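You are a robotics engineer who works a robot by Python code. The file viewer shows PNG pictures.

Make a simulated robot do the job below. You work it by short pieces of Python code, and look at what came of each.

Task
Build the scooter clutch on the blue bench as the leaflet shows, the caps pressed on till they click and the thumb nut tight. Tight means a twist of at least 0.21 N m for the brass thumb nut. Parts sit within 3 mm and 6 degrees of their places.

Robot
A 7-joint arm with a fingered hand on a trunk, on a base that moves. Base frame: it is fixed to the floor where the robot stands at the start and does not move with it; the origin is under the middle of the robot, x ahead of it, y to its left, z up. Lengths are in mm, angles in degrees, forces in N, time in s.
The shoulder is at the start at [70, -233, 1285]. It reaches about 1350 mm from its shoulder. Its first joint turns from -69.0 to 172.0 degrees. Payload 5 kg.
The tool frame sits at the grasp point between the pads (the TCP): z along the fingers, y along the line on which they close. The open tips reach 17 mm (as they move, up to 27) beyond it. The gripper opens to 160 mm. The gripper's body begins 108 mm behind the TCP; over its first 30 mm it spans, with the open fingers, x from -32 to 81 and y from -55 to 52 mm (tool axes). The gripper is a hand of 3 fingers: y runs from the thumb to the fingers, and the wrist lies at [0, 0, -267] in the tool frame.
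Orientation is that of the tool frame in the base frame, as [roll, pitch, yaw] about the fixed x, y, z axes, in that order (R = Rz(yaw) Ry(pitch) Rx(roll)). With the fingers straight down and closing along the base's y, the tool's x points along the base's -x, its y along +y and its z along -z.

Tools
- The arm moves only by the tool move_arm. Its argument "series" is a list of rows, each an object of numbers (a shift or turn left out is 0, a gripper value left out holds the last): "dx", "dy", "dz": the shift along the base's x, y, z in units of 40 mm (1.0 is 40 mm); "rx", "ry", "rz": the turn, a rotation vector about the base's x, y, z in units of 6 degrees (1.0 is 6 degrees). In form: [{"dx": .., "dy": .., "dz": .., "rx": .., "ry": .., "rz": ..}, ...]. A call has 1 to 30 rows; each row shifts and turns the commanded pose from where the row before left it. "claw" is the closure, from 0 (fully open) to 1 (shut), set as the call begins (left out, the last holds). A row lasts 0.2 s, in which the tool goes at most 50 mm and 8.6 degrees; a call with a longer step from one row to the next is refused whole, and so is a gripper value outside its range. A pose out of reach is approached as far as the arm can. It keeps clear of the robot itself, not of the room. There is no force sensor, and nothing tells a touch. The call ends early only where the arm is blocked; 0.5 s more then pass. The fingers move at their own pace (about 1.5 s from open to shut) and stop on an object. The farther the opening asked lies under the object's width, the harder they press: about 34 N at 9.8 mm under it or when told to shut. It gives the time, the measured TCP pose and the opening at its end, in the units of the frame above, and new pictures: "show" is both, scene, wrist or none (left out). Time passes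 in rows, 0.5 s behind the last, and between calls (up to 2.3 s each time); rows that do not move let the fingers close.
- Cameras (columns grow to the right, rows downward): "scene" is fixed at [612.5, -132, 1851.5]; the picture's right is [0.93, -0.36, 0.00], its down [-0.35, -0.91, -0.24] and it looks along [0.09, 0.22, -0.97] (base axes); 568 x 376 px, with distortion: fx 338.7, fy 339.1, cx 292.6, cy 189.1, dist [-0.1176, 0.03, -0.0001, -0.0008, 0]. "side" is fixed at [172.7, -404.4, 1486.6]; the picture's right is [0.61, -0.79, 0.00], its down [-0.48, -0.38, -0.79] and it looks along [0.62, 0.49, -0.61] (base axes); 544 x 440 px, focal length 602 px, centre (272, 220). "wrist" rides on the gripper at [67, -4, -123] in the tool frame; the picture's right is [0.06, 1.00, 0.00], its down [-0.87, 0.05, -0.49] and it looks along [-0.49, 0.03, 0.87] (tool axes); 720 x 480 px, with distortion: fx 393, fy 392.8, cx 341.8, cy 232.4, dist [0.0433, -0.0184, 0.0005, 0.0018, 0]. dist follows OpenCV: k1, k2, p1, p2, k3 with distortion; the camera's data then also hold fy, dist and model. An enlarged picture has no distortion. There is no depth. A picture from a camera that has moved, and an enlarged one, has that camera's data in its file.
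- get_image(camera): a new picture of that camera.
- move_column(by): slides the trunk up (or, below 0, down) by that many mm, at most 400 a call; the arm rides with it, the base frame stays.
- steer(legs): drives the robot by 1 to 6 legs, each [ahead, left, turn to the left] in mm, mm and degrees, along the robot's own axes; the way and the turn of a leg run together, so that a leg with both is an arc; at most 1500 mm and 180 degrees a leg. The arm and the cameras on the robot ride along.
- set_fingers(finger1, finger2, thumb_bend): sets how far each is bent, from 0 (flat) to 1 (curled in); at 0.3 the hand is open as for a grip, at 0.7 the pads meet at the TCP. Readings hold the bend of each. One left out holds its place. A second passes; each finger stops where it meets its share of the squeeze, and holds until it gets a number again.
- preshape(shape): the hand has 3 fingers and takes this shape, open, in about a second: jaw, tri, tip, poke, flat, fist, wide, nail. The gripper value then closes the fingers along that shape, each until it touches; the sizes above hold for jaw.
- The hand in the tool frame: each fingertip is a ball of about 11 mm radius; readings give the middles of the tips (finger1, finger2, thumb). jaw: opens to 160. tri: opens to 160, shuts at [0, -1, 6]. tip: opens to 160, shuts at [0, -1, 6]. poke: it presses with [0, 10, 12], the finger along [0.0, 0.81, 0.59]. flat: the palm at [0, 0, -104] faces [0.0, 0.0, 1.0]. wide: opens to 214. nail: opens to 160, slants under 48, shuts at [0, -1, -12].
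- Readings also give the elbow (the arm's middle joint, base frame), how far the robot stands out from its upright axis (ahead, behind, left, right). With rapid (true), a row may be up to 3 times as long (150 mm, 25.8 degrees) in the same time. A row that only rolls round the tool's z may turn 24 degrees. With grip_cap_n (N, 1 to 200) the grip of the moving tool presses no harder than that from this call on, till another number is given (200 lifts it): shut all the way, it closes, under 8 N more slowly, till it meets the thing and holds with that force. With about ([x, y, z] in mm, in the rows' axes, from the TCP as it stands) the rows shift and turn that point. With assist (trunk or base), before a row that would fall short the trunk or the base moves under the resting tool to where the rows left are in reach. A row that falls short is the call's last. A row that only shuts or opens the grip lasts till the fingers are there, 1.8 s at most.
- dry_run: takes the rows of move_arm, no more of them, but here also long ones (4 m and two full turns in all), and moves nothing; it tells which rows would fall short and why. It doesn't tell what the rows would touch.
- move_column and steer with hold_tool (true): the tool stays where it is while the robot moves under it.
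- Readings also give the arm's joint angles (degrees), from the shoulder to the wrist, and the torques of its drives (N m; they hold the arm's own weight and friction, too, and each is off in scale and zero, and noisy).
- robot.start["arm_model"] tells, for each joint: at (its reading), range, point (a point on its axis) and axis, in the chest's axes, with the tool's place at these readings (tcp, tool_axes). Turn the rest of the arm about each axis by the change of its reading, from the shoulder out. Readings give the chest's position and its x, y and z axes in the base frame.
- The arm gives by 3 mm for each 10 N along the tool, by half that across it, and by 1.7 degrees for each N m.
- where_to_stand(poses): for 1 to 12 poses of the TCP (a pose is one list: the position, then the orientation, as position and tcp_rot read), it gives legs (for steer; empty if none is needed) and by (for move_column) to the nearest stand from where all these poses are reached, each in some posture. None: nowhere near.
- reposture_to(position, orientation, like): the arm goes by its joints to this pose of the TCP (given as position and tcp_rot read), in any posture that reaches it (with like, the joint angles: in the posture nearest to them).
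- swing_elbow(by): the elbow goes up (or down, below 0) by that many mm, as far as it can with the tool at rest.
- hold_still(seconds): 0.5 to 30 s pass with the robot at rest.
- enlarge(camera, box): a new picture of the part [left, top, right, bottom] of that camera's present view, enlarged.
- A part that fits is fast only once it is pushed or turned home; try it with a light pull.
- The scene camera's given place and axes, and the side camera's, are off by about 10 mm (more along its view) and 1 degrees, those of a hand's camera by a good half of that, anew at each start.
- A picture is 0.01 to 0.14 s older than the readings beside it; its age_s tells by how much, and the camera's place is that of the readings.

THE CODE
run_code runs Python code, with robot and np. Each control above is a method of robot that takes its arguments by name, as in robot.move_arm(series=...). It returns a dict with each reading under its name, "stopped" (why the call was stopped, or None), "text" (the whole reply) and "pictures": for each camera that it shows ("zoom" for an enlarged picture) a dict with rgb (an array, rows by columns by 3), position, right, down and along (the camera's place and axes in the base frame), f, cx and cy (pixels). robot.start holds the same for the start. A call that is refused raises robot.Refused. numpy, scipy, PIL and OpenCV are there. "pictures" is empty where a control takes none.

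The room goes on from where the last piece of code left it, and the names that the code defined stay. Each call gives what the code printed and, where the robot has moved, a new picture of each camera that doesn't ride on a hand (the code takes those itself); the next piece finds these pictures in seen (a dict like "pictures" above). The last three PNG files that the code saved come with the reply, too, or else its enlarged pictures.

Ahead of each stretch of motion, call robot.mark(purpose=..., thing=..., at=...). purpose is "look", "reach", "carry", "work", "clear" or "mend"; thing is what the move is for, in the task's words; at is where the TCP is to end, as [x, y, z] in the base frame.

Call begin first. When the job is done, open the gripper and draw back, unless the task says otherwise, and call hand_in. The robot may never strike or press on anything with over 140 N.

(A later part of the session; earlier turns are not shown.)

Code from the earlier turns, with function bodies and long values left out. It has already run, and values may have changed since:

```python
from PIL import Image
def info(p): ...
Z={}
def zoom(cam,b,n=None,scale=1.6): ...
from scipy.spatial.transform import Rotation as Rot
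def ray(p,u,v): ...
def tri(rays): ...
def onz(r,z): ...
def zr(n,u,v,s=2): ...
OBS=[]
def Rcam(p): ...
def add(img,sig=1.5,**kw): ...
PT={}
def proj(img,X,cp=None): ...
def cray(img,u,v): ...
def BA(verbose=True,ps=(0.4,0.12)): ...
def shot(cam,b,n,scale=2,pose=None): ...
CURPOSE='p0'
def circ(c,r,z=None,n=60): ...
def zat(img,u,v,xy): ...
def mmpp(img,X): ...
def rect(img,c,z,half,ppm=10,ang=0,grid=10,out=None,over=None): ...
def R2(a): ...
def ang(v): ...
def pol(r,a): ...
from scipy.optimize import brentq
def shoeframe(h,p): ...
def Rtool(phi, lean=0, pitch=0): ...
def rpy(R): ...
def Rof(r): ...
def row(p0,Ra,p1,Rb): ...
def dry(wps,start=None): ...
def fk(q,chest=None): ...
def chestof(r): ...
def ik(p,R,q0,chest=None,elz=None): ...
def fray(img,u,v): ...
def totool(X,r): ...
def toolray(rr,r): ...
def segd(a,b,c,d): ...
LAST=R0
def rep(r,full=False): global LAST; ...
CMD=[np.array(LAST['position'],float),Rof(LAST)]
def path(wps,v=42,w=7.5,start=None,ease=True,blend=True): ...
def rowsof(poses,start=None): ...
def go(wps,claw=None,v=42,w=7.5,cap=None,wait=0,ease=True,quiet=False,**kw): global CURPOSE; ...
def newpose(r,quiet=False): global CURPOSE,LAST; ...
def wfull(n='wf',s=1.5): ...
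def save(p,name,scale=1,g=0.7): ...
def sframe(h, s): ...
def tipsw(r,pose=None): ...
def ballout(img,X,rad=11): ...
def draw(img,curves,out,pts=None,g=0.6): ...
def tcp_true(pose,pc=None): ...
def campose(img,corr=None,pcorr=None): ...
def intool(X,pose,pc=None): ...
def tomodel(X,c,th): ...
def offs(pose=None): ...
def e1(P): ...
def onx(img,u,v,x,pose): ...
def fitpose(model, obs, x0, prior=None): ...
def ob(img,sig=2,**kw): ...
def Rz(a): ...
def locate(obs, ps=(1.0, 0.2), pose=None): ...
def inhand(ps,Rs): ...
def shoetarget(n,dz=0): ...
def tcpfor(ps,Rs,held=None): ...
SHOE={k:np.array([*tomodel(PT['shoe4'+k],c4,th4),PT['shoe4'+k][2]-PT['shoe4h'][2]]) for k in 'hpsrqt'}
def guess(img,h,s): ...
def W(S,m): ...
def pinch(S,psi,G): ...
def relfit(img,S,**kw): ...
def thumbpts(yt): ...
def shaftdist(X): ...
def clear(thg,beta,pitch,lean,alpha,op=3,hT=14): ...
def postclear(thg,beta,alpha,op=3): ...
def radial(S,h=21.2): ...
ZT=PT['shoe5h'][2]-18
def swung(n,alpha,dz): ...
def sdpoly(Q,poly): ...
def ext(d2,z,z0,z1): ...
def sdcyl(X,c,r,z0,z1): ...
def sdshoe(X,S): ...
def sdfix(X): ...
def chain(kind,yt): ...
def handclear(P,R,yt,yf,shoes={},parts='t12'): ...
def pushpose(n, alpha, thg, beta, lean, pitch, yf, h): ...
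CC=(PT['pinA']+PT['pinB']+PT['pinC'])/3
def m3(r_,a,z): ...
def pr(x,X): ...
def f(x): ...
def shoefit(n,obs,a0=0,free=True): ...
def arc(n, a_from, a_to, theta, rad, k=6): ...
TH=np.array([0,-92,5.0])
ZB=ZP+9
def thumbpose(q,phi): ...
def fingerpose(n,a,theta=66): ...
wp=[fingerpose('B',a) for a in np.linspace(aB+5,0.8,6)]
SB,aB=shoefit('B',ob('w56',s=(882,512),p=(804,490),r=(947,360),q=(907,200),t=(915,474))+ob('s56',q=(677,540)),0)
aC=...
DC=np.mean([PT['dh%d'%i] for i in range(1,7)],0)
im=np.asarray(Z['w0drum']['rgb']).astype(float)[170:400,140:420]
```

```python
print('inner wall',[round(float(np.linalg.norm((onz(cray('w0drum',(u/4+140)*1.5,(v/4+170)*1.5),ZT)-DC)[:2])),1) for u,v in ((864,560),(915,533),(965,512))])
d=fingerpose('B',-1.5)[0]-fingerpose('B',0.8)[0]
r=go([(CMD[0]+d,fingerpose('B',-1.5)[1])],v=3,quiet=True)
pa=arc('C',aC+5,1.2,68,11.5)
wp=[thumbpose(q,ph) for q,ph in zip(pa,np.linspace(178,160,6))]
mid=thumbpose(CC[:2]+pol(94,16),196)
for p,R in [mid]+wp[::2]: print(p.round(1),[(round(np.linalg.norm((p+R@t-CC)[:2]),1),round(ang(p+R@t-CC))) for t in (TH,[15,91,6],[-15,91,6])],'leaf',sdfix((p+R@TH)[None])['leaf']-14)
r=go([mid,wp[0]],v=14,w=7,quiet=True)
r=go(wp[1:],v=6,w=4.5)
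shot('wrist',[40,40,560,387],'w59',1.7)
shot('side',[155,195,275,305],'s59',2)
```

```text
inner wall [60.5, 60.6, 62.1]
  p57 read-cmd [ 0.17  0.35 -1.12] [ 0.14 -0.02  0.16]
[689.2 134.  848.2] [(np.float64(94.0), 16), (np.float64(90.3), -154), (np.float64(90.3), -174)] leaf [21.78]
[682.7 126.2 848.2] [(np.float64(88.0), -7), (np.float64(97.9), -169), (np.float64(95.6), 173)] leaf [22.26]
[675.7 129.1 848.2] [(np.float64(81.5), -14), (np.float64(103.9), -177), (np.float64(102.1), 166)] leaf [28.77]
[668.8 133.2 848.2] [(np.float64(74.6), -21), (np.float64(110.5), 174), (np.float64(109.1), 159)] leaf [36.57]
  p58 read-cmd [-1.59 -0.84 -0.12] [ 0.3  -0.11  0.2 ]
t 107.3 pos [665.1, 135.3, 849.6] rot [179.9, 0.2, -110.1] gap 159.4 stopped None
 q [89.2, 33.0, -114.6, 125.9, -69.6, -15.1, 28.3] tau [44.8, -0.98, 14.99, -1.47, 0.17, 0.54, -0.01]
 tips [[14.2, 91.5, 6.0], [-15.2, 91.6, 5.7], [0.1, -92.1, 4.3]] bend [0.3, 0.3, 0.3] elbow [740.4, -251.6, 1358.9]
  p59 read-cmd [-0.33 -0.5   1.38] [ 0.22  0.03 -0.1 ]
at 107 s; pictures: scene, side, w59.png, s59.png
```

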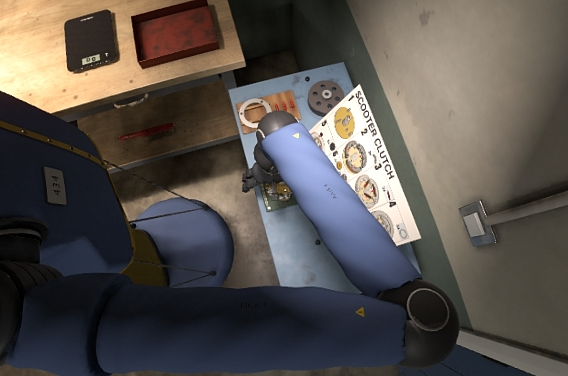

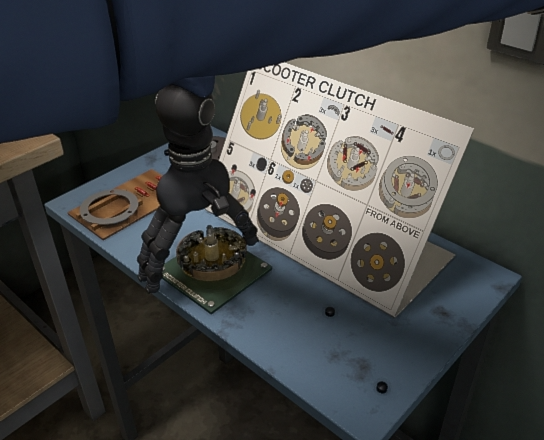

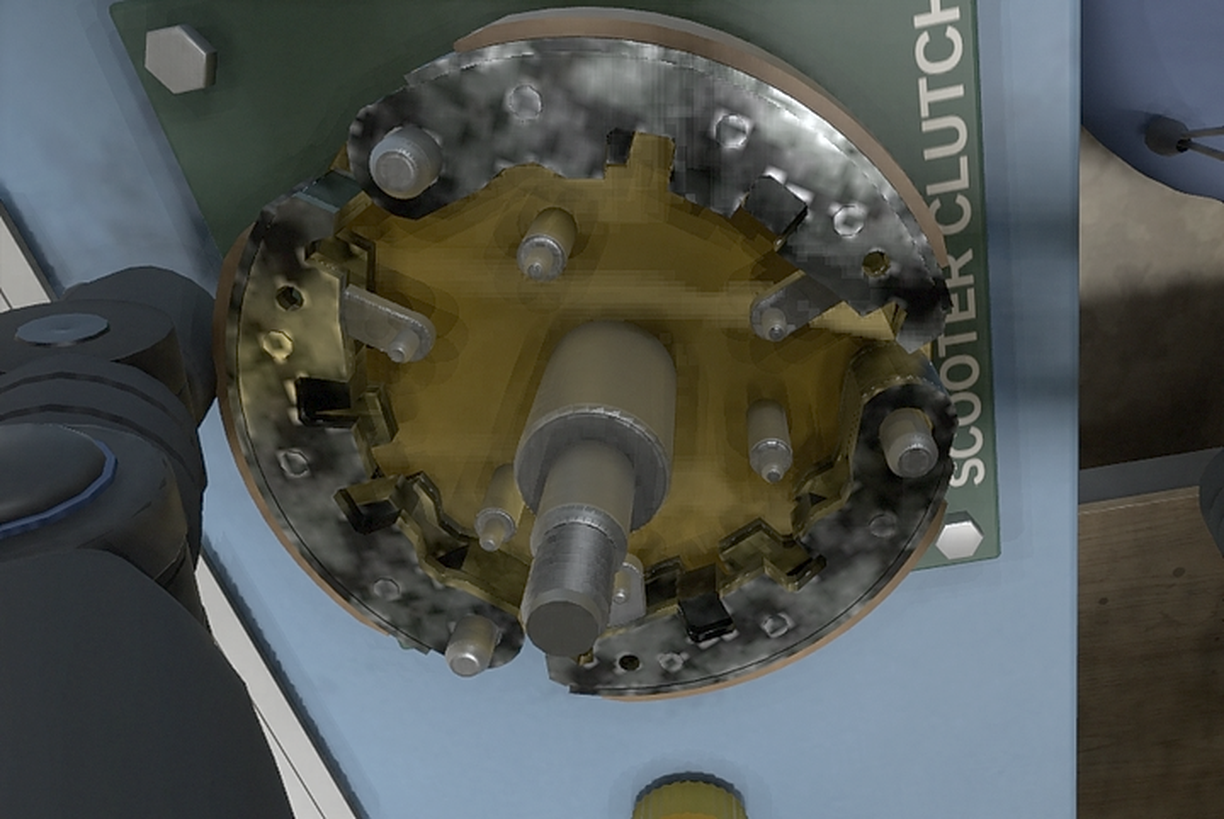

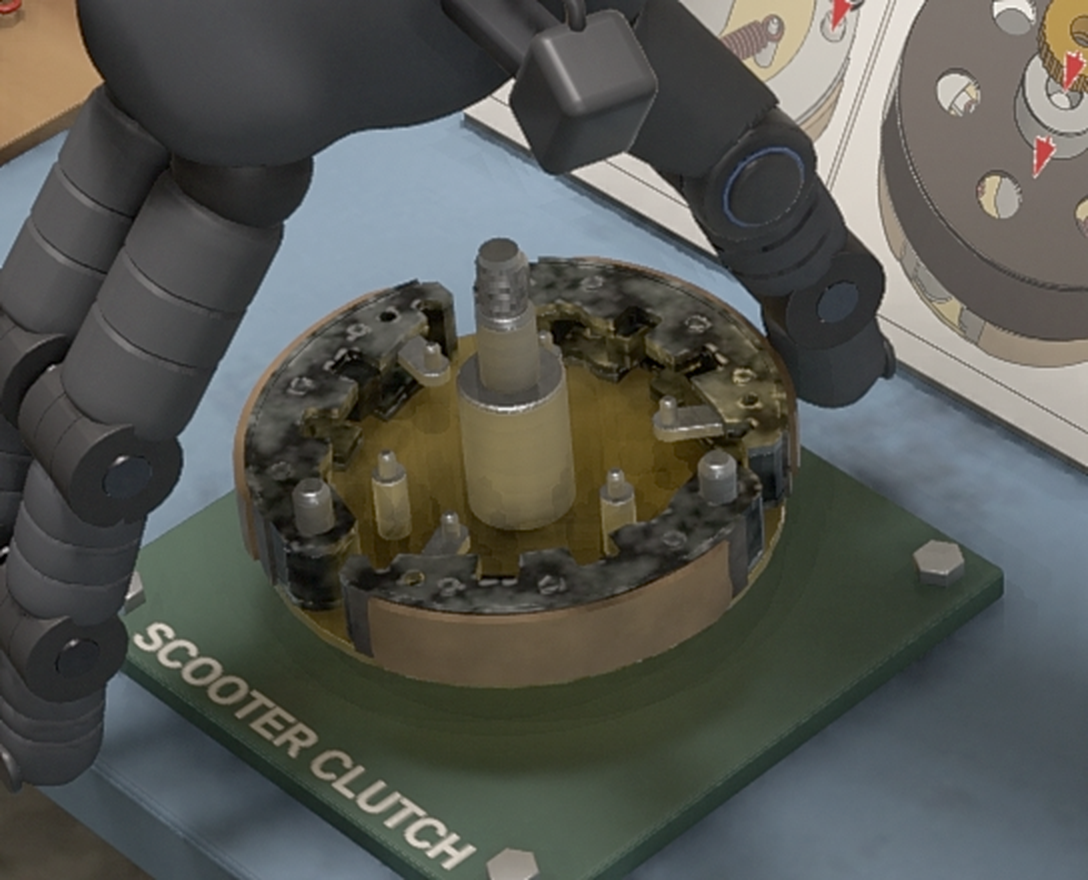

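```python
locate(ob('w59',sig=1.5,pinA=(914,459),pinB=(393,168),pinC=(464,662),postA=(774,475),postB=(535,270),postC=(491,543),shaft=(560,627)))
SA,aA=shoefit('A',ob('w59',s=(629,662),p=(620,596),r=(776,624),q=(884,524),t=(671,661))+ob('s59',s=(388,316),p=(432,348),r=(298,384),q=(281,470),t=(356,331)),-2)
SB,aB=shoefit('B',ob('w59',s=(876,262),p=(776,329),r=(732,130),q=(524,102),t=(849,220))+ob('s59',s=(411,578),p=(450,519),r=(551,583),q=(674,538),t=(450,585)),0)
SC_,aC=shoefit('C',ob('w59',s=(289,297),p=(397,353),r=(293,463),q=(386,589),t=(276,345))+ob('s59',s=(751,399),p=(669,401),r=(697,323),q=(591,282),t=(742,376)),0)
```

```text
locate [ 1.66  0.23 -0.39  0.06 -0.14  0.07] res [ 0.61  0.39  0.66  0.82  0.85  1.06 -0.94 -0.7  -0.73 -0.58 -1.63 -0.17  0.32 -0.52]
true-cmd (array([ 1.33, -0.27,  0.99]), array([ 0.28, -0.11, -0.03]))
fit rms 0.46 max 1.17 dx [-0.36 -0.42 -0.34 -0.12  0.    0.01] sd [0.38 0.32 0.44 0.59 0.58 0.47]
shoe A alpha -2.0 hole-pin [-0.36 -0.42] z -0.37 tilt [0.12 0.04] tab-post 33.96 lining r max 56.8
fit rms 0.65 max 1.81 dx [ 1.46  0.49 -0.45 -0.13 -0.45 -1.16] sd [0.21 0.25 0.46 0.67 0.64 0.38]
shoe B alpha -1.2 hole-pin [0.54 0.29] z -0.27 tilt [ 0.41 -0.22] tab-post 34.45 lining r max 57.1
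fit rms 0.4 max 1.02 dx [-0.71  0.97 -0.25  0.32  0.21 -0.78] sd [0.29 0.31 0.44 0.53 0.59 0.37]
shoe C alpha -0.8 hole-pin [-0.28  0.5 ] z -0.2 tilt [ 0.37 -0.06] tab-post 34.24 lining r max 57.5
at 107 s; pictures: none, as the robot has not moved
```

```python
SHOES={'A':SA,'B':SB,'C':SC_}
s=CMD[0].copy(); o=np.array([*pol(5,-25),0])
robot.mark(purpose='clear',thing='clutch shoes',at=[float(s[0]+5),float(s[1]),925])
r=go([(s+o+[0,0,3],CMD[1]),(s+o+[0,0,30],CMD[1]),(s+o+[5,25,78],Rtool(152))],v=22,quiet=True)
r=robot.preshape(shape='nail'); newpose(r)
SPR={i:(PT['spr%da'%i]+PT['spr%db'%i])/2 for i in (1,2,3)}
for i in (1,2,3): print(i,SPR[i],ang(PT['spr%da'%i]-PT['spr%db'%i]))
print(PT['boardNE'],PT['boardSE'],PT['ringh1'])
R=Rtool(102); P=np.array([SPR[3][0]-7,SPR[3][1],845])
robot.mark(purpose='reach',thing='spring',at=[float(P[0]),float(P[1]),812])
r=go([(np.array([740,300,915]),Rtool(120)),(P+[0,-5,25],R),(P,R)],claw=1-34/160,v=30,wait=2)
shot('wrist',[100,40,620,387],'w62',1.7)
shot('side',[110,100,210,210],'s62',2)
```

```text
p60 read-cmd [ 0.94  1.01 -0.22] [ 0.04 -0.14  0.2 ]
t 109.9 pos [675.7, 159.9, 925.9] rot [-179.9, 0.0, -117.8] gap 159.3 stopped None
 q [97.2, 30.5, -113.7, 127.9, -70.5, -7.3, 40.4] tau [44.82, -1.44, 14.78, -3.52, 0.1, 0.37, 0.03]
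 tips [[14.2, 91.5, 6.0], [-15.2, 91.6, 5.7], [0.1, -92.1, 4.3]] bend [0.3, 0.3, 0.31] elbow [748.3, -230.4, 1435.2]
  p61 read-cmd [ 0.74  1.21 -0.32] [-0.05 -0.09  0.2 ]
1 [764.33 389.78 812.18] 85.23630388189251
2 [790.14 387.39 812.18] 84.94861661086824
3 [816.15 385.27 812.17] 85.12672967243383
[837.16 440.74 806.63] [826.47 326.48 806.62] [645.16 409.67 819.84]
t 112.9 pos [809.3, 386.4, 844.2] rot [180.0, 0.2, -167.7] gap 33.9 stopped None
 q [88.0, 8.3, -109.6, 91.4, -70.1, -2.8, 78.6] tau [54.68, -0.34, 17.35, -4.94, 0.18, 0.25, 0.08]
 tips [[14.8, 26.7, -12.3], [-14.5, 26.6, -12.1], [-0.2, -29.9, -12.9]] bend [0.66, 0.66, 0.52] elbow [779.8, -11.6, 1352.6]
  p62 read-cmd [ 0.15  1.13 -0.8 ] [ 0.04 -0.2   0.3 ]
at 113 s; pictures: scene, side, w62.png, s62.png
```

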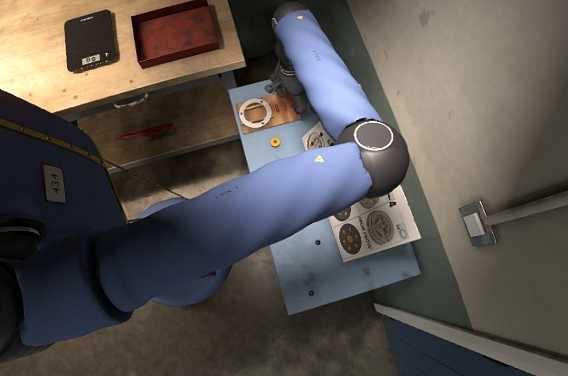

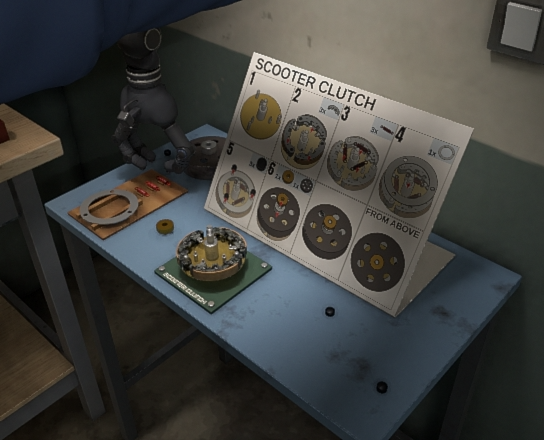

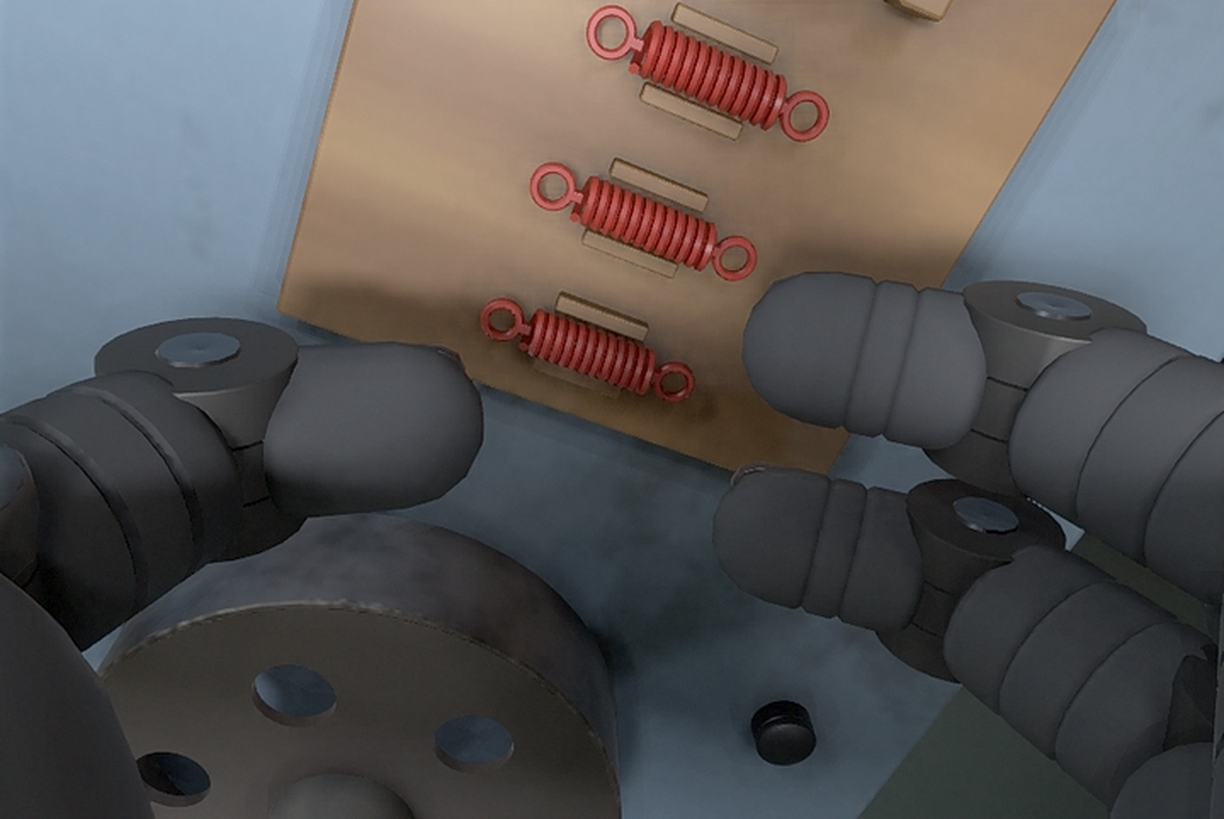

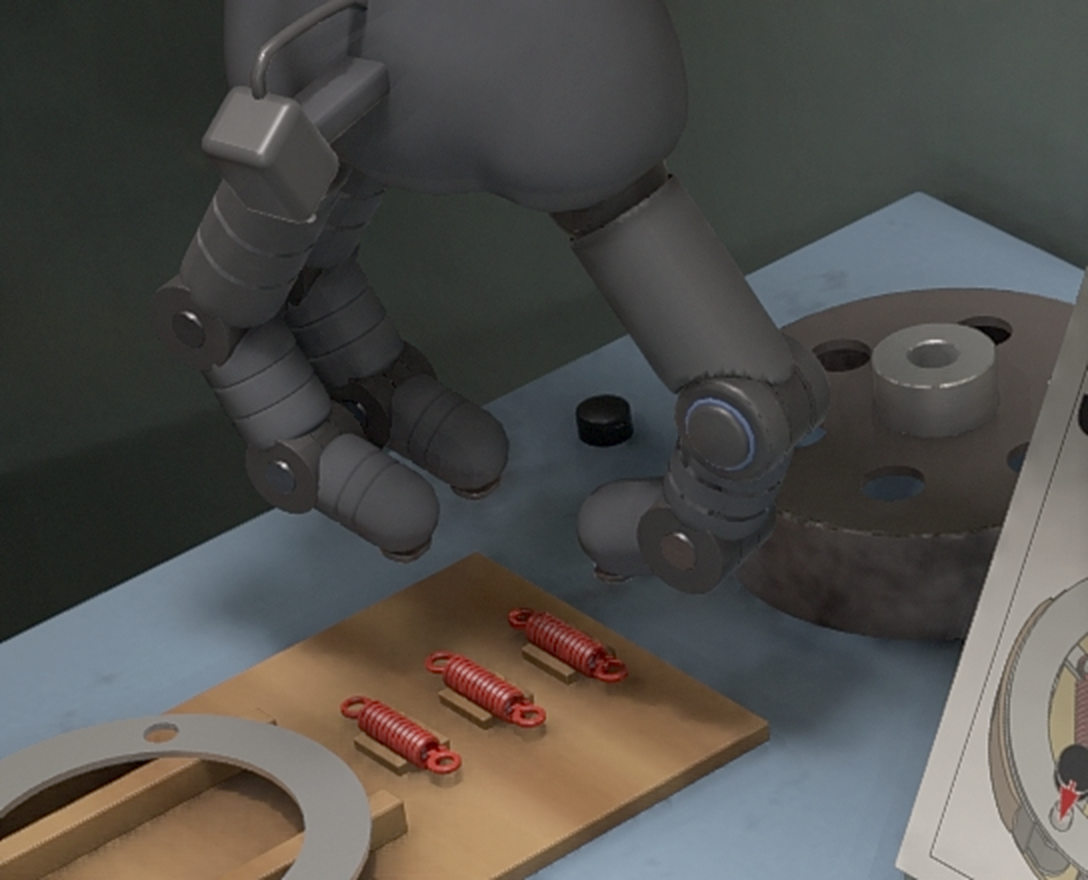

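```python
shot('side',[135,148,200,190],'s62n',2)
shot('wrist',[230,150,500,330],'w62n',1.7)
shot('wrist',[280,30,480,220],'w62s',1.7)
```

```text
at 113 s; pictures: s62n.png, w62n.png, w62s.png
```

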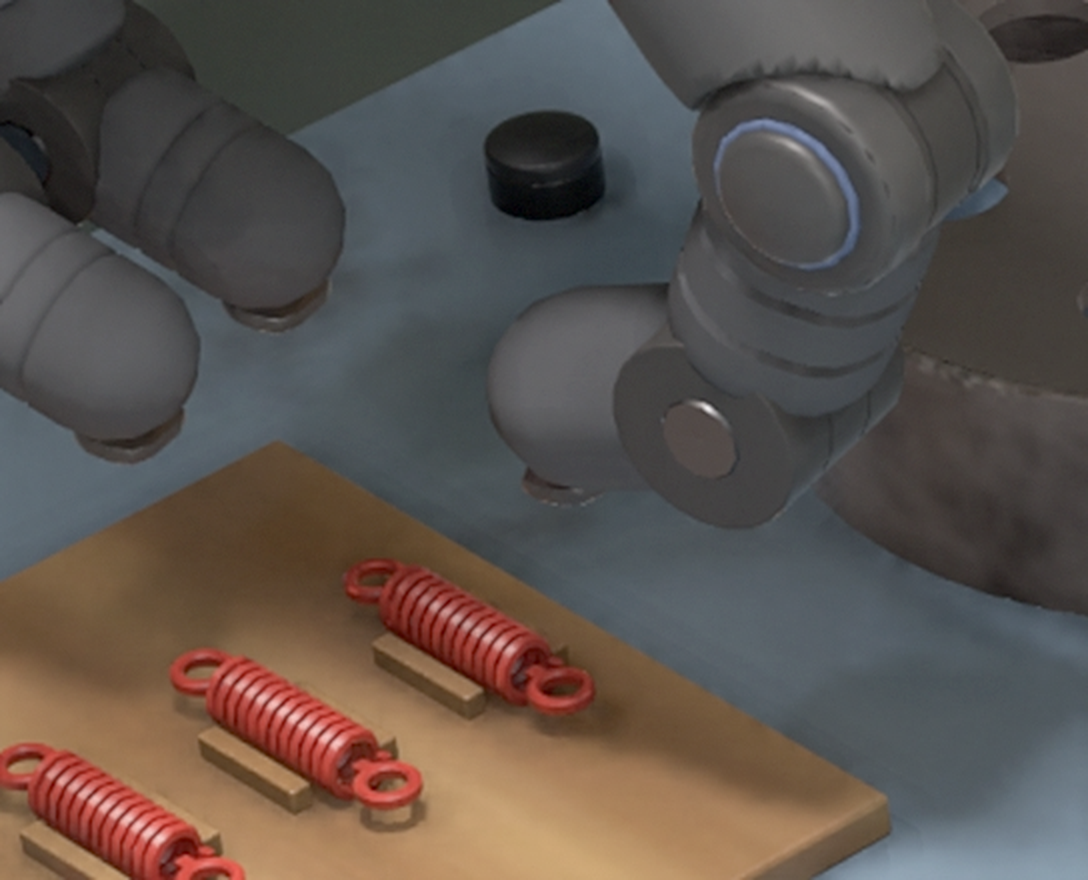

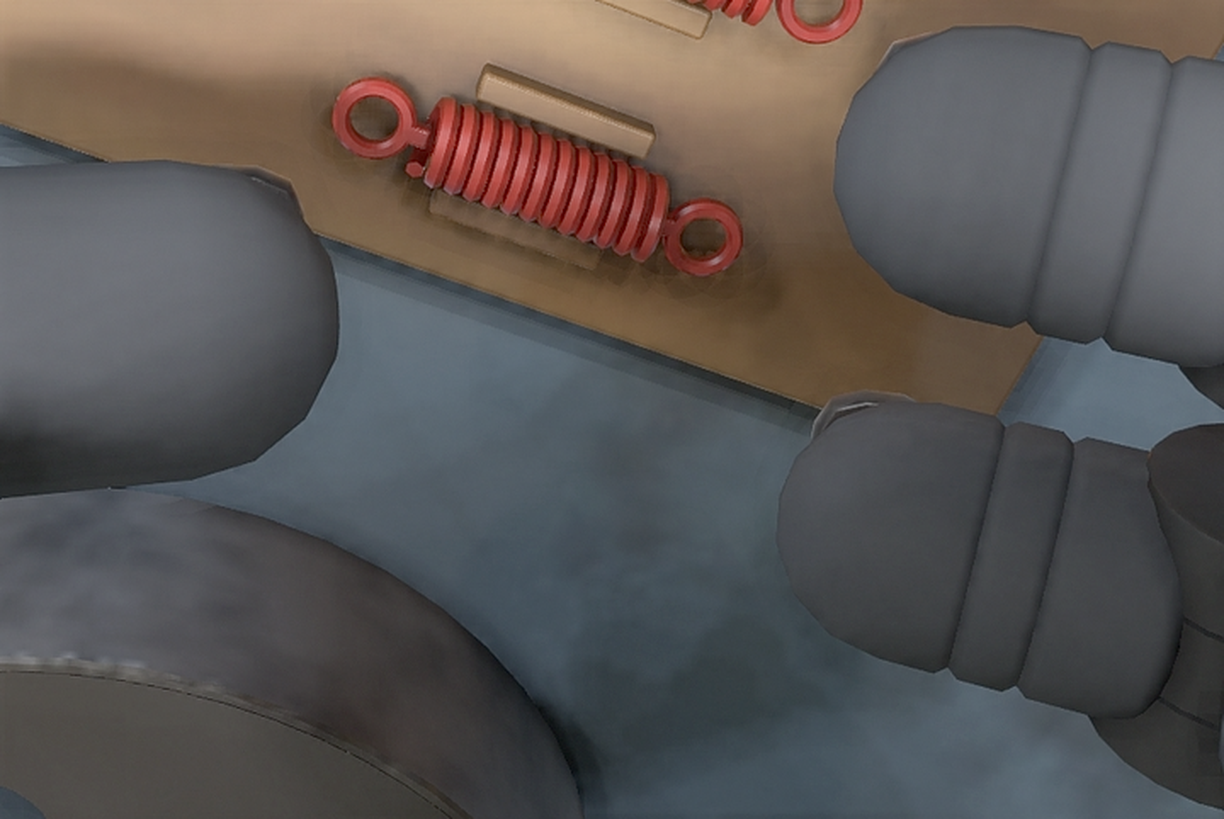

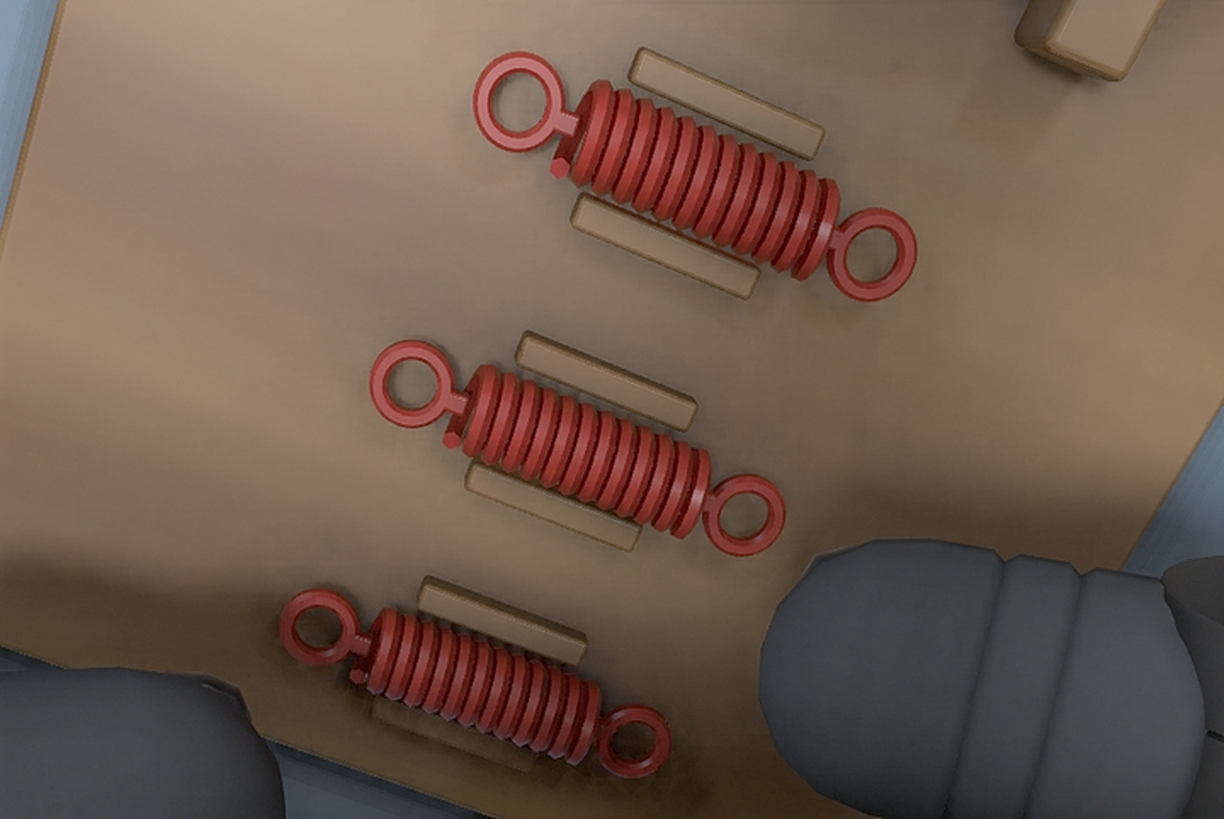

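```python
add('w62s',spr1b=(519,101),spr1a=(872,254),spr2b=(412,383),spr2a=(744,515),spr3b=(319,627),spr3a=(633,742))
add('s62n',sig=2,spr3b=(561,688),spr3a=(377,579),spr2b=(388,783),spr2a=(203,669))
add('w62',sig=2,boardSE=(277,310),boardNE=(825,505),dh1=(475,740),dh6=(293,693)); OBS[:]=[o for o in OBS if not(o[0]=='w62' and o[1]=='boardNE')]
BA(verbose=['spr','shaft','boardSE'],ps=(0.8,0.15)); print('true-cmd',offs())
CC=(PT['pinA']+PT['pinB']+PT['pinC'])/3; ZP=PT['pinA'][2]-25.7
def T2(n,a,b):
    X,e=tri([cray(*a),cray(*b)]); t=intool(X,CURPOSE); print(n,t,round(e[0],2)); return t
T2('f1 ball',('w62n',985,176),('s62n',108,346)); T2('f2 ball',('w62n',911,535),('s62n',254,222)); T2('th ball',('w62n',183,320),('s62n',588,386))
T2('f1 D',('w62',1054,305),('s62',281,477)); T2('th D',('w62',198,349),('s62n',699,438)); T2('f2 D',('w62',986,514),('s62',360,410))
T2('f2 nail corner',('w62n',832,398),('s62n',280,329)); T2('f1 nail corner',('w62n',895,42),('s62n',133,461)); T2('th nail corner',('w62n',288,180),('s62n',525,488))
print('th M',onx('s62n',787,193,17.5,CURPOSE),'f1 M',onx('s62',187,327,29.4,CURPOSE))
k=mmpp('w62s',SPR[1]); print('eye OD',96*k,'ID',60*k,'coil d',105*k*0.97,'coil len',np.hypot(830-578,228-130)*k)
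```

```text
side [-5.28  0.82 -3.4  -0.34 -0.24  0.58] +- [1.62 1.58 2.02 0.08 0.1  0.08]
scene [-2.39  2.38  6.94  0.47  0.46 -0.31] +- [2.58 2.28 2.21 0.12 0.14 0.11]
wrist [-6.95  7.66 -4.48  0.06  0.63 -0.41] +- [0.45 0.58 1.07 0.1  0.1  0.11]
p0 [-0.4   0.48 -0.12  0.02  0.16 -0.01]
p1 [-0.77 -0.51 -0.45 -0.    0.03  0.04]
p14 [-0.15 -1.2  -0.23 -0.03 -0.03 -0.  ]
p16 [-0.43  0.26 -0.19  0.    0.01  0.06]
p2 [-0.19  0.47  0.59 -0.02 -0.02  0.12]
p21 [-0.06 -0.29  0.45  0.02 -0.09 -0.01]
p30 [ 0.2  -0.28  0.1  -0.09  0.01  0.08]
p4 [ 0.74 -0.18 -0.38 -0.07  0.04 -0.06]
p5 [ 1.03  1.82 -0.05 -0.02 -0.   -0.  ]
p62 [ 0.22 -0.26  0.93  0.01 -0.05 -0.03]
p7 [ 0.05  0.04 -0.49  0.01  0.09 -0.07]
boardSE [826.57 326.94 806.07] [0.67 0.57 1.27]
shaft [687.28 133.51 897.33] [0.33 0.34 1.16]
spr1a [765.49 407.34 811.67] [0.68 0.62 1.26]
spr1b [762.49 372.67 811.71] [0.63 0.56 1.26]
spr2a [791.51 405.07 811.67] [0.7  0.62 1.26]
spr2b [788.42 370.4  811.67] [0.64 0.56 1.26]
spr3a [817.56 402.87 811.6 ] [0.72 0.63 1.27]
spr3b [814.44 368.15 811.71] [0.66 0.58 1.26]
true-cmd (array([0.37, 0.87, 0.13]), array([ 0.05, -0.24,  0.27]))
f1 ball [ 15.6   26.54 -12.16] 0.02
f2 ball [-15.47  27.43 -11.19] 0.33
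th ball [  0.72 -29.96 -13.11] 0.11
f1 D [ 26.89  50.79 -20.95] 0.28
th D [ 13.53 -54.16 -20.28] 0.12
f2 D [ -2.51  49.13 -23.61] 1.08
f2 nail corner [-9.29 21.49 -1.23] 0.01
f1 nail corner [21.24 21.18 -1.05] 0.1
th nail corner [  6.99 -23.65  -1.03] 0.01
th M [ 17.5  -73.12 -59.78] f1 M [ 29.4   68.21 -59.83]
eye OD 8.515484462855945 ID 5.322177789284965 coil d 9.034396797311228 coil len 23.98394278220784
at 113 s; pictures: none, as the robot has not moved
```

```python
def nchain(kind,yt):
    if kind=='t':
        T=np.array([0,yt,-13.]); D=np.array([0,yt-24.2,-20.3]); M=np.array([0,-73+0.55*(yt+30),-60]); B=np.array([0,-36,-110.]); r=(11.5,12.5,13,15.5,14); sg=1
    else:
        x=15 if kind=='1' else -15; T=np.array([x,yt,-12.]); D=np.array([x,yt+24,-21]); M=np.array([x,68+0.55*(yt-27),-60]); B=np.array([x,36,-110.]); r=(10.5,11.5,12,14,13); sg=-1
    C=[];Rr=[]
    for t in np.linspace(0,.7,6): C.append(T+(D-T)*t); Rr.append(r[0]+(r[1]-r[0])*t)
    for t in np.linspace(.2,.8,7): C.append(D+(M-D)*t); Rr.append(r[1])
    for t in np.linspace(.3,1,5): C.append(M+(B-M)*t); Rr.append(r[4])
    for H,rr,w in ((D,r[2],12.5),(M,r[3],15)):
        for a in np.linspace(0,2*np.pi,24,endpoint=False):
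            for x_ in np.linspace(-w,w,7): C.append(H+[x_,rr*np.cos(a),rr*np.sin(a)]); Rr.append(0)
    ax=(T-D)/np.linalg.norm(T-D); F=np.array([T[0],T[1]+sg*6.3,-0.8])
    for b in np.linspace(0,13,6):
        for x_ in (-6,-3,0,3,6): C.append(F-ax*b+[x_,0,0]); Rr.append(0.5)
    return np.array(C),np.array(Rr)
def nclear(P,R,yt,y1,y2,shoes,lim=8):
    out={}
    for k,y in (('t',yt),('1',y1),('2',y2)):
        C,Rr=nchain(k,y); X=P+C@R.T; o=sdfix(X)
        for n,S in shoes.items(): o['shoe'+n]=sdshoe(X,S)
        out[k]={n:round(float((v-Rr).min()),1) for n,v in o.items() if (v-Rr).min()<lim}
    return out
SKEW=15; ROLL=8
def sprpose(mid,psi,ztool=-3.5,roll=None):
    u=np.array([*pol(1,psi),0]); R=Rot.from_rotvec(u*np.radians(ROLL if roll is None else roll)).as_matrix()@Rtool(psi+SKEW)
    return mid-R@np.array([-7.6,-0.6,ztool]),R
SA,SB,SC_=[SHOES[n] for n in 'ABC']
def seat(n):
    S=SHOES[n]; t=S[0]+S[1]@SHOE['p']; q=PT['post'+n]; return (t+q)/2,ang(t-q),np.linalg.norm((t-q)[:2])
for n in 'ABC':
    m,psi,L_=seat(n); print(n,m,psi,L_)
m,psi,L_=seat('C')
P,R=sprpose(m,psi); print('spare finger height',(R@[15,11,0])[2]-(R@[-7.6,0,0])[2])
for hn in (15,16,17,18):
    P,R=sprpose(np.array([m[0],m[1],ZP+hn]),psi,ztool=-0.3)
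    print(hn,'held',nclear(P,R,-27.5,11,25.5,SHOES,3),'\n   open',nclear(P,R,-32,30,30,SHOES,3))
```

```text
A [678.95 154.98 854.23] 27.660743032299553 34.000366751857456
B [672.55 115.51 854.12] 148.80640494765746 34.39568978175218
C [710.53 129.85 854.21] -90.29720359789931 34.34057491678462
spare finger height 3.4343653114894757
15 held {'t': {'post': 0.3, 'pin': -1.5, 'shoeA': 1.4, 'shoeC': -0.5}, '1': {'shoeC': -0.5}, '2': {'pin': 0.2, 'shoeB': 1.8, 'shoeC': -0.1}} 
   open {'t': {'pin': -1.7, 'shoeA': 0.3, 'shoeC': -1.4}, '1': {'shoeC': 0.1}, '2': {'pin': -0.0, 'shoeB': 0.6, 'shoeC': -0.9}}
16 held {'t': {'post': 1.0, 'pin': -1.1, 'shoeA': 2.4, 'shoeC': 0.4}, '1': {'shoeC': 0.5}, '2': {'pin': 0.7, 'shoeB': 2.6, 'shoeC': 0.5}} 
   open {'t': {'pin': -1.5, 'shoeA': 1.2, 'shoeC': -0.4}, '1': {'shoeC': 1.1}, '2': {'pin': 0.4, 'shoeB': 1.4, 'shoeC': -0.3}}
17 held {'t': {'post': 1.7, 'pin': -0.7, 'shoeC': 1.4}, '1': {'shoeC': 1.5}, '2': {'pin': 1.2, 'shoeC': 1.0}} 
   open {'t': {'pin': -1.2, 'shoeA': 2.2, 'shoeC': -0.0}, '1': {'shoeC': 2.1}, '2': {'pin': 0.8, 'shoeB': 2.2, 'shoeC': 0.7}}
18 held {'t': {'post': 1.8, 'pin': -0.3, 'shoeC': 2.1}, '1': {'shoeC': 2.5}, '2': {'pin': 1.8, 'shoeC': 1.0}} 
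   open {'t': {'pin': -0.8, 'shoeC': 1.0}, '1': {}, '2': {'pin': 1.3, 'shoeB': 2.9, 'shoeC': 1.3}}
at 113 s; pictures: none, as the robot has not moved
```

```python
ROLL=10
ZBD=PT['boardSE'][2]; 
def sprpick(i,up=1.5):
    a,b=PT['spr%da'%i],PT['spr%db'%i]; m=(a+b)/2
    return sprpose(np.array([m[0],m[1],ZBD+up]),ang(b-a),ztool=-0.3)
P,R=sprpick(3); print(P,ang(R[:,1]),'eye top above board',PT['spr3a'][2]-ZBD)
d=dry([(CMD[0],Rtool(190)),(P+[0,0,20],R),(P,R)])
if 'every row' in d['text']:
    r=go([(CMD[0],CMD[1]@Rz(-75)),(CMD[0],CMD[1]@Rz(-150))],w=21,claw=1-45/160,quiet=True)
    r=go([(P+[0,0,22],R),(P+[0,0,9],R)],v=9,w=7)
    shot('wrist',[200,130,530,350],'w64',1.7)
    shot('side',[128,150,208,215],'s64',2)
```

```text
[823.53 386.23 808.58] -80.36092489412289 eye top above board 5.525164765536601
every row is in reach
fingertips at the last pose, as now bent (base frame): [[840.0, 363.0, 823.0], [810.0, 358.0, 818.0], [815.0, 416.0, 819.0]]
  p63 read-cmd [-0.05  0.73 -1.  ] [-0.03  0.22  0.  ]
t 117.4 pos [823.3, 386.1, 817.5] rot [177.3, -9.4, 9.9] gap 47.3 stopped None
 q [96.9, 1.0, -126.8, 94.8, -55.8, -5.6, -89.0] tau [54.16, 1.56, 14.71, -6.98, -0.07, -0.04, 0.01]
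 tips [[15.4, 32.9, -11.1], [-15.5, 32.8, -12.0], [0.0, -34.3, -13.4]] bend [0.63, 0.63, 0.5] elbow [770.8, 51.6, 1431.2]
  p64 read-cmd [-0.23 -0.13 -0.08] [-0.13  0.24 -0.19]
at 117 s; pictures: scene, side, w64.png, s64.png
```

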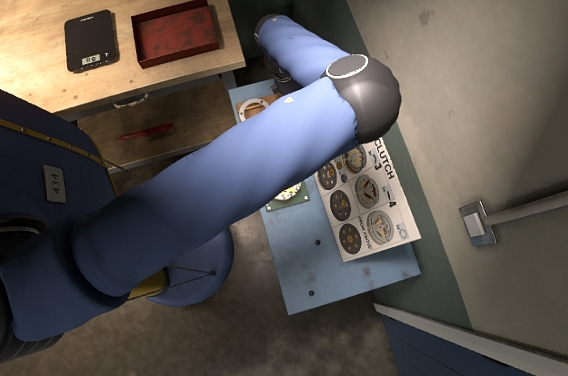

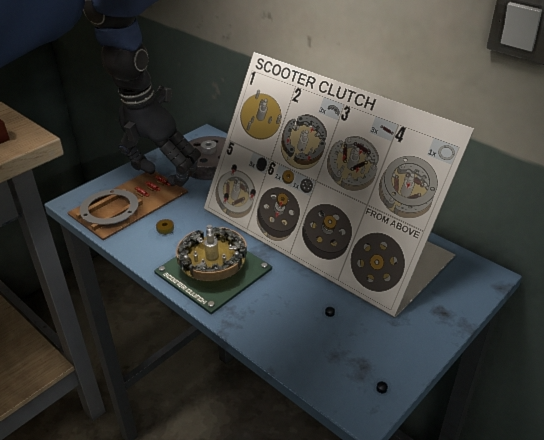

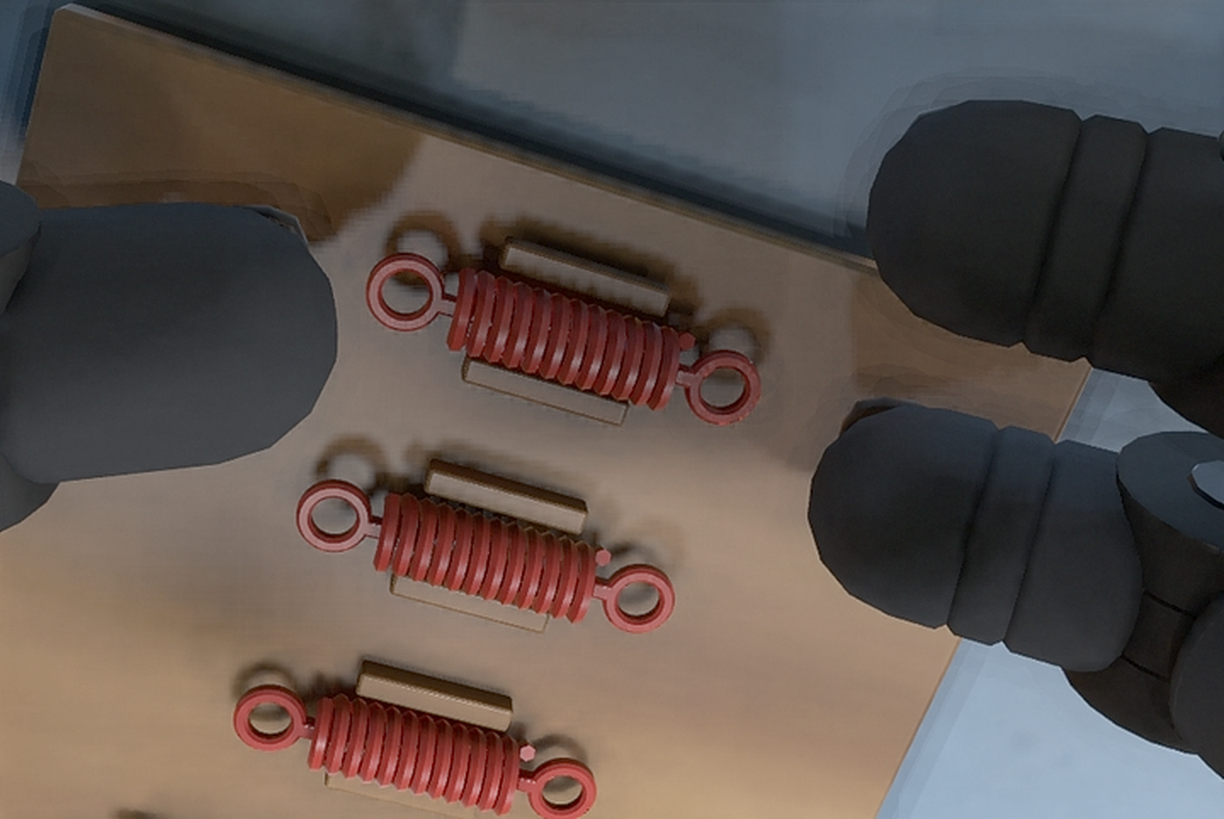

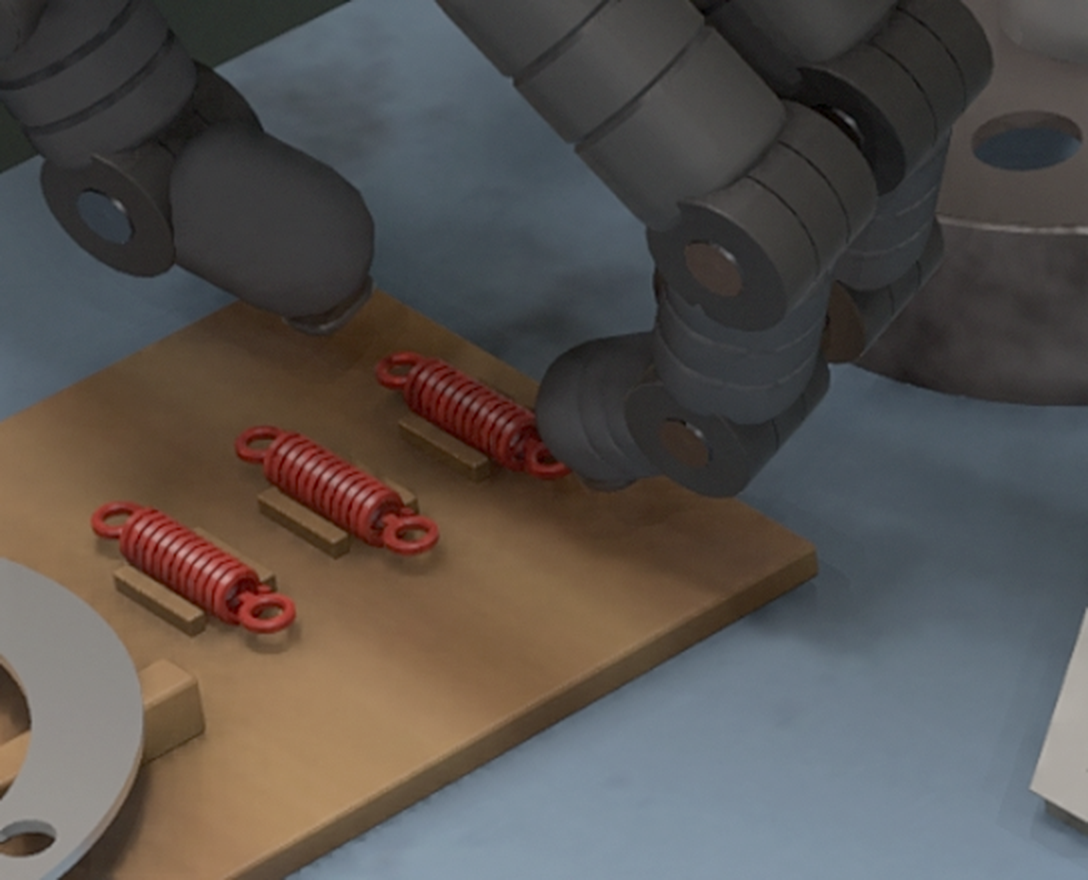

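```python
import inspect
print({k:np.round(v,1).tolist() for k,v in PT.items() if k.startswith('spr')})
print(CMD[0], rpy(CMD[1]), CURPOSE)
```

```text
{'spr1a': [765.5, 407.3, 811.7], 'spr1b': [762.5, 372.7, 811.7], 'spr2a': [791.5, 405.1, 811.7], 'spr2b': [788.4, 370.4, 811.7], 'spr3a': [817.6, 402.9, 811.6], 'spr3b': [814.4, 368.2, 811.7]}
[823.53 386.23 817.58] [177.39  -9.66  10.08] p64
at 117 s; pictures: none, as the robot has not moved
```

```python
locate(ob('w64',2,spr3a=(406,292),spr3b=(723,387),spr2a=(333,515),spr2b=(639,597),spr1a=(270,718),spr1b=(560,788)))
for k in ['spr3a','spr3b']: print(k,intool(PT[k],CURPOSE))
print(LAST['text'])
shot('wrist',[200,130,530,350],'w64b',1.7); shot('side',[128,150,208,215],'s64b',2)
```

```text
locate [ 1.23 -0.45 -0.02 -0.04  0.03  0.08] res [-0.58 -0.69 -0.28 -0.02  0.62  0.08 -0.41  0.5  -0.01 -0.4   1.    0.38]
true-cmd (array([ 1.  , -0.58, -0.1 ]), array([-0.17,  0.26, -0.11]))
spr3a [ -4.78 -18.4    4.29]
spr3b [-13.74  15.29   4.32]
clock: 117.4
position: [823.3, 386.1, 817.5]
tcp_rot: [177.3, -9.4, 9.9]
finger_gap: 47.3
shape: nail
bend: [0.63, 0.63, 0.5]
fingertips: [[15.4, 32.9, -11.1], [-15.5, 32.8, -12.0], [0.0, -34.3, -13.4]]
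joint angles: [96.9, 1.0, -126.8, 94.8, -55.8, -5.6, -89.0]
joint torques: [54.16, 1.56, 14.71, -6.98, -0.07, -0.04, 0.01]
elbow: [770.8, 51.6, 1431.2]
joints allow a turn about the tool's z of: [270.0, -90.0]
trunk travel left (down, up): [-775.0, 165.0]
robot x, y, heading: [116.4, 179.3, 7.9]
stands out: [789.0, 280.0, 280.0, 320.0]
chest position: [126.0, 176.9, 1384.2]
chest axes: [[0.9909, 0.1348, -0.0051], [-0.1347, 0.9909, 0.0014], [0.0053, -0.0007, 1.0]]
at 117 s; pictures: w64b.png, s64b.png
```

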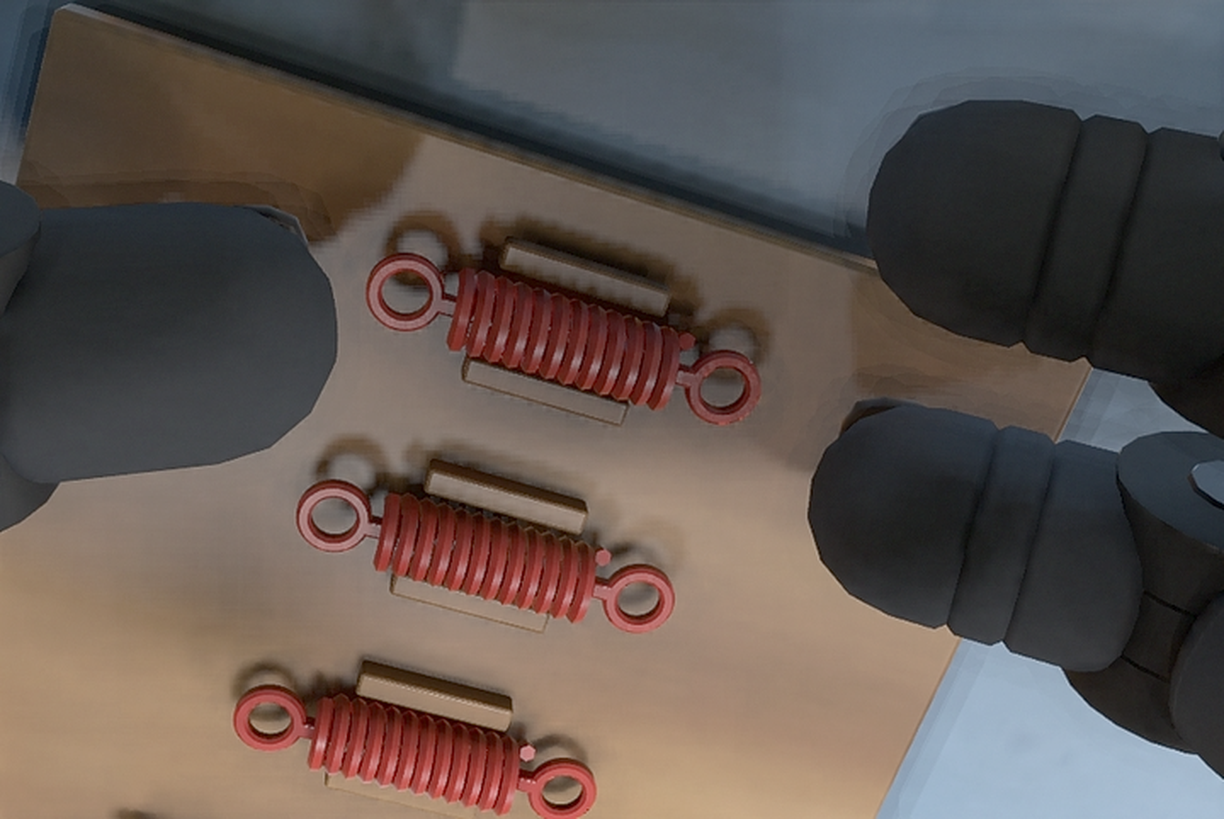

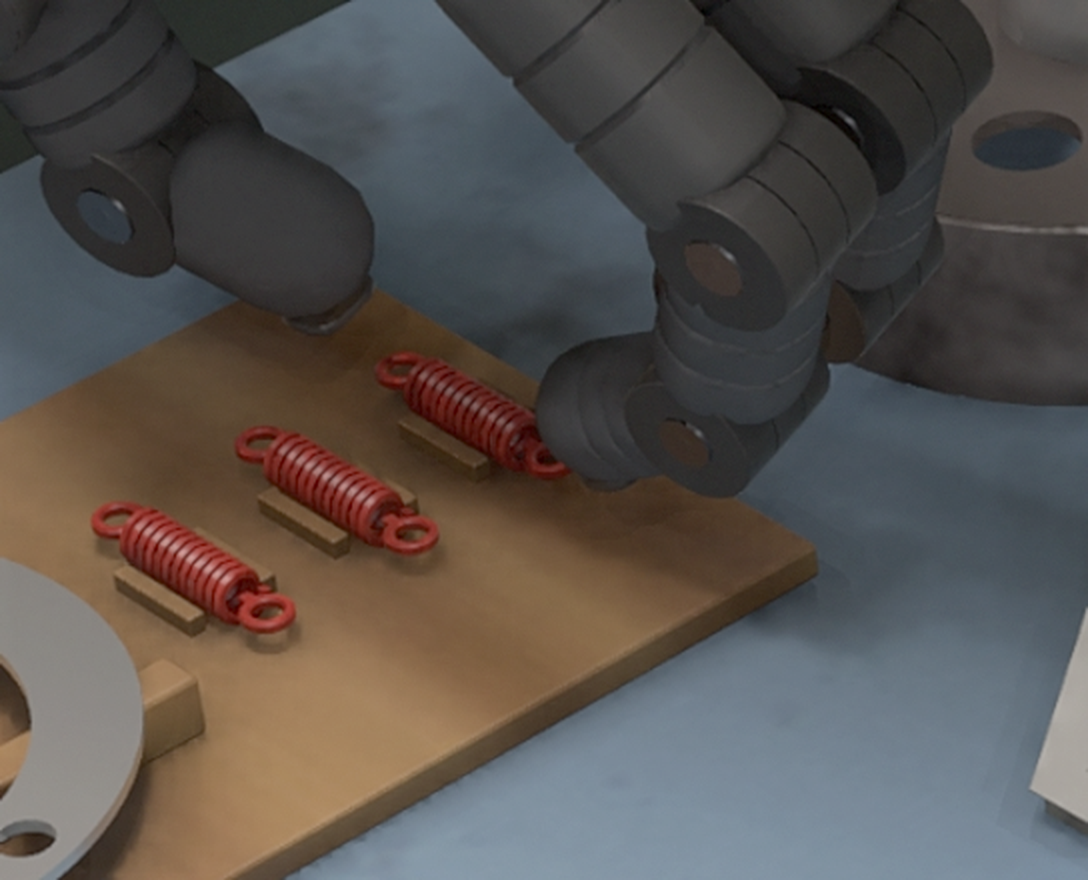

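```python
P,R=sprpick(3,1.2); o,orot=offs()
Pc=P-o
robot.mark(purpose='reach',thing='spring',at=[float(v) for v in P])
go([(Pc,R)],v=6)
shot('wrist',[200,130,530,350],'w65',1.7); shot('side',[128,150,208,215],'s65',2)
```

```text
t 118.7 pos [822.7, 386.6, 808.2] rot [177.3, -9.4, 9.9] gap 47.3 stopped None
 q [96.2, 0.8, -127.1, 94.3, -55.5, -6.1, -89.2] tau [53.8, 1.37, 14.72, -7.12, -0.09, -0.1, 0.03]
 tips [[15.4, 32.9, -11.1], [-15.5, 32.8, -12.0], [0.3, -35.3, -12.5]] bend [0.63, 0.63, 0.5] elbow [769.4, 55.5, 1423.0]
  p65 read-cmd [ 0.17 -0.21 -0.18] [-0.13  0.24 -0.19]
at 119 s; pictures: scene, side, w65.png, s65.png
```

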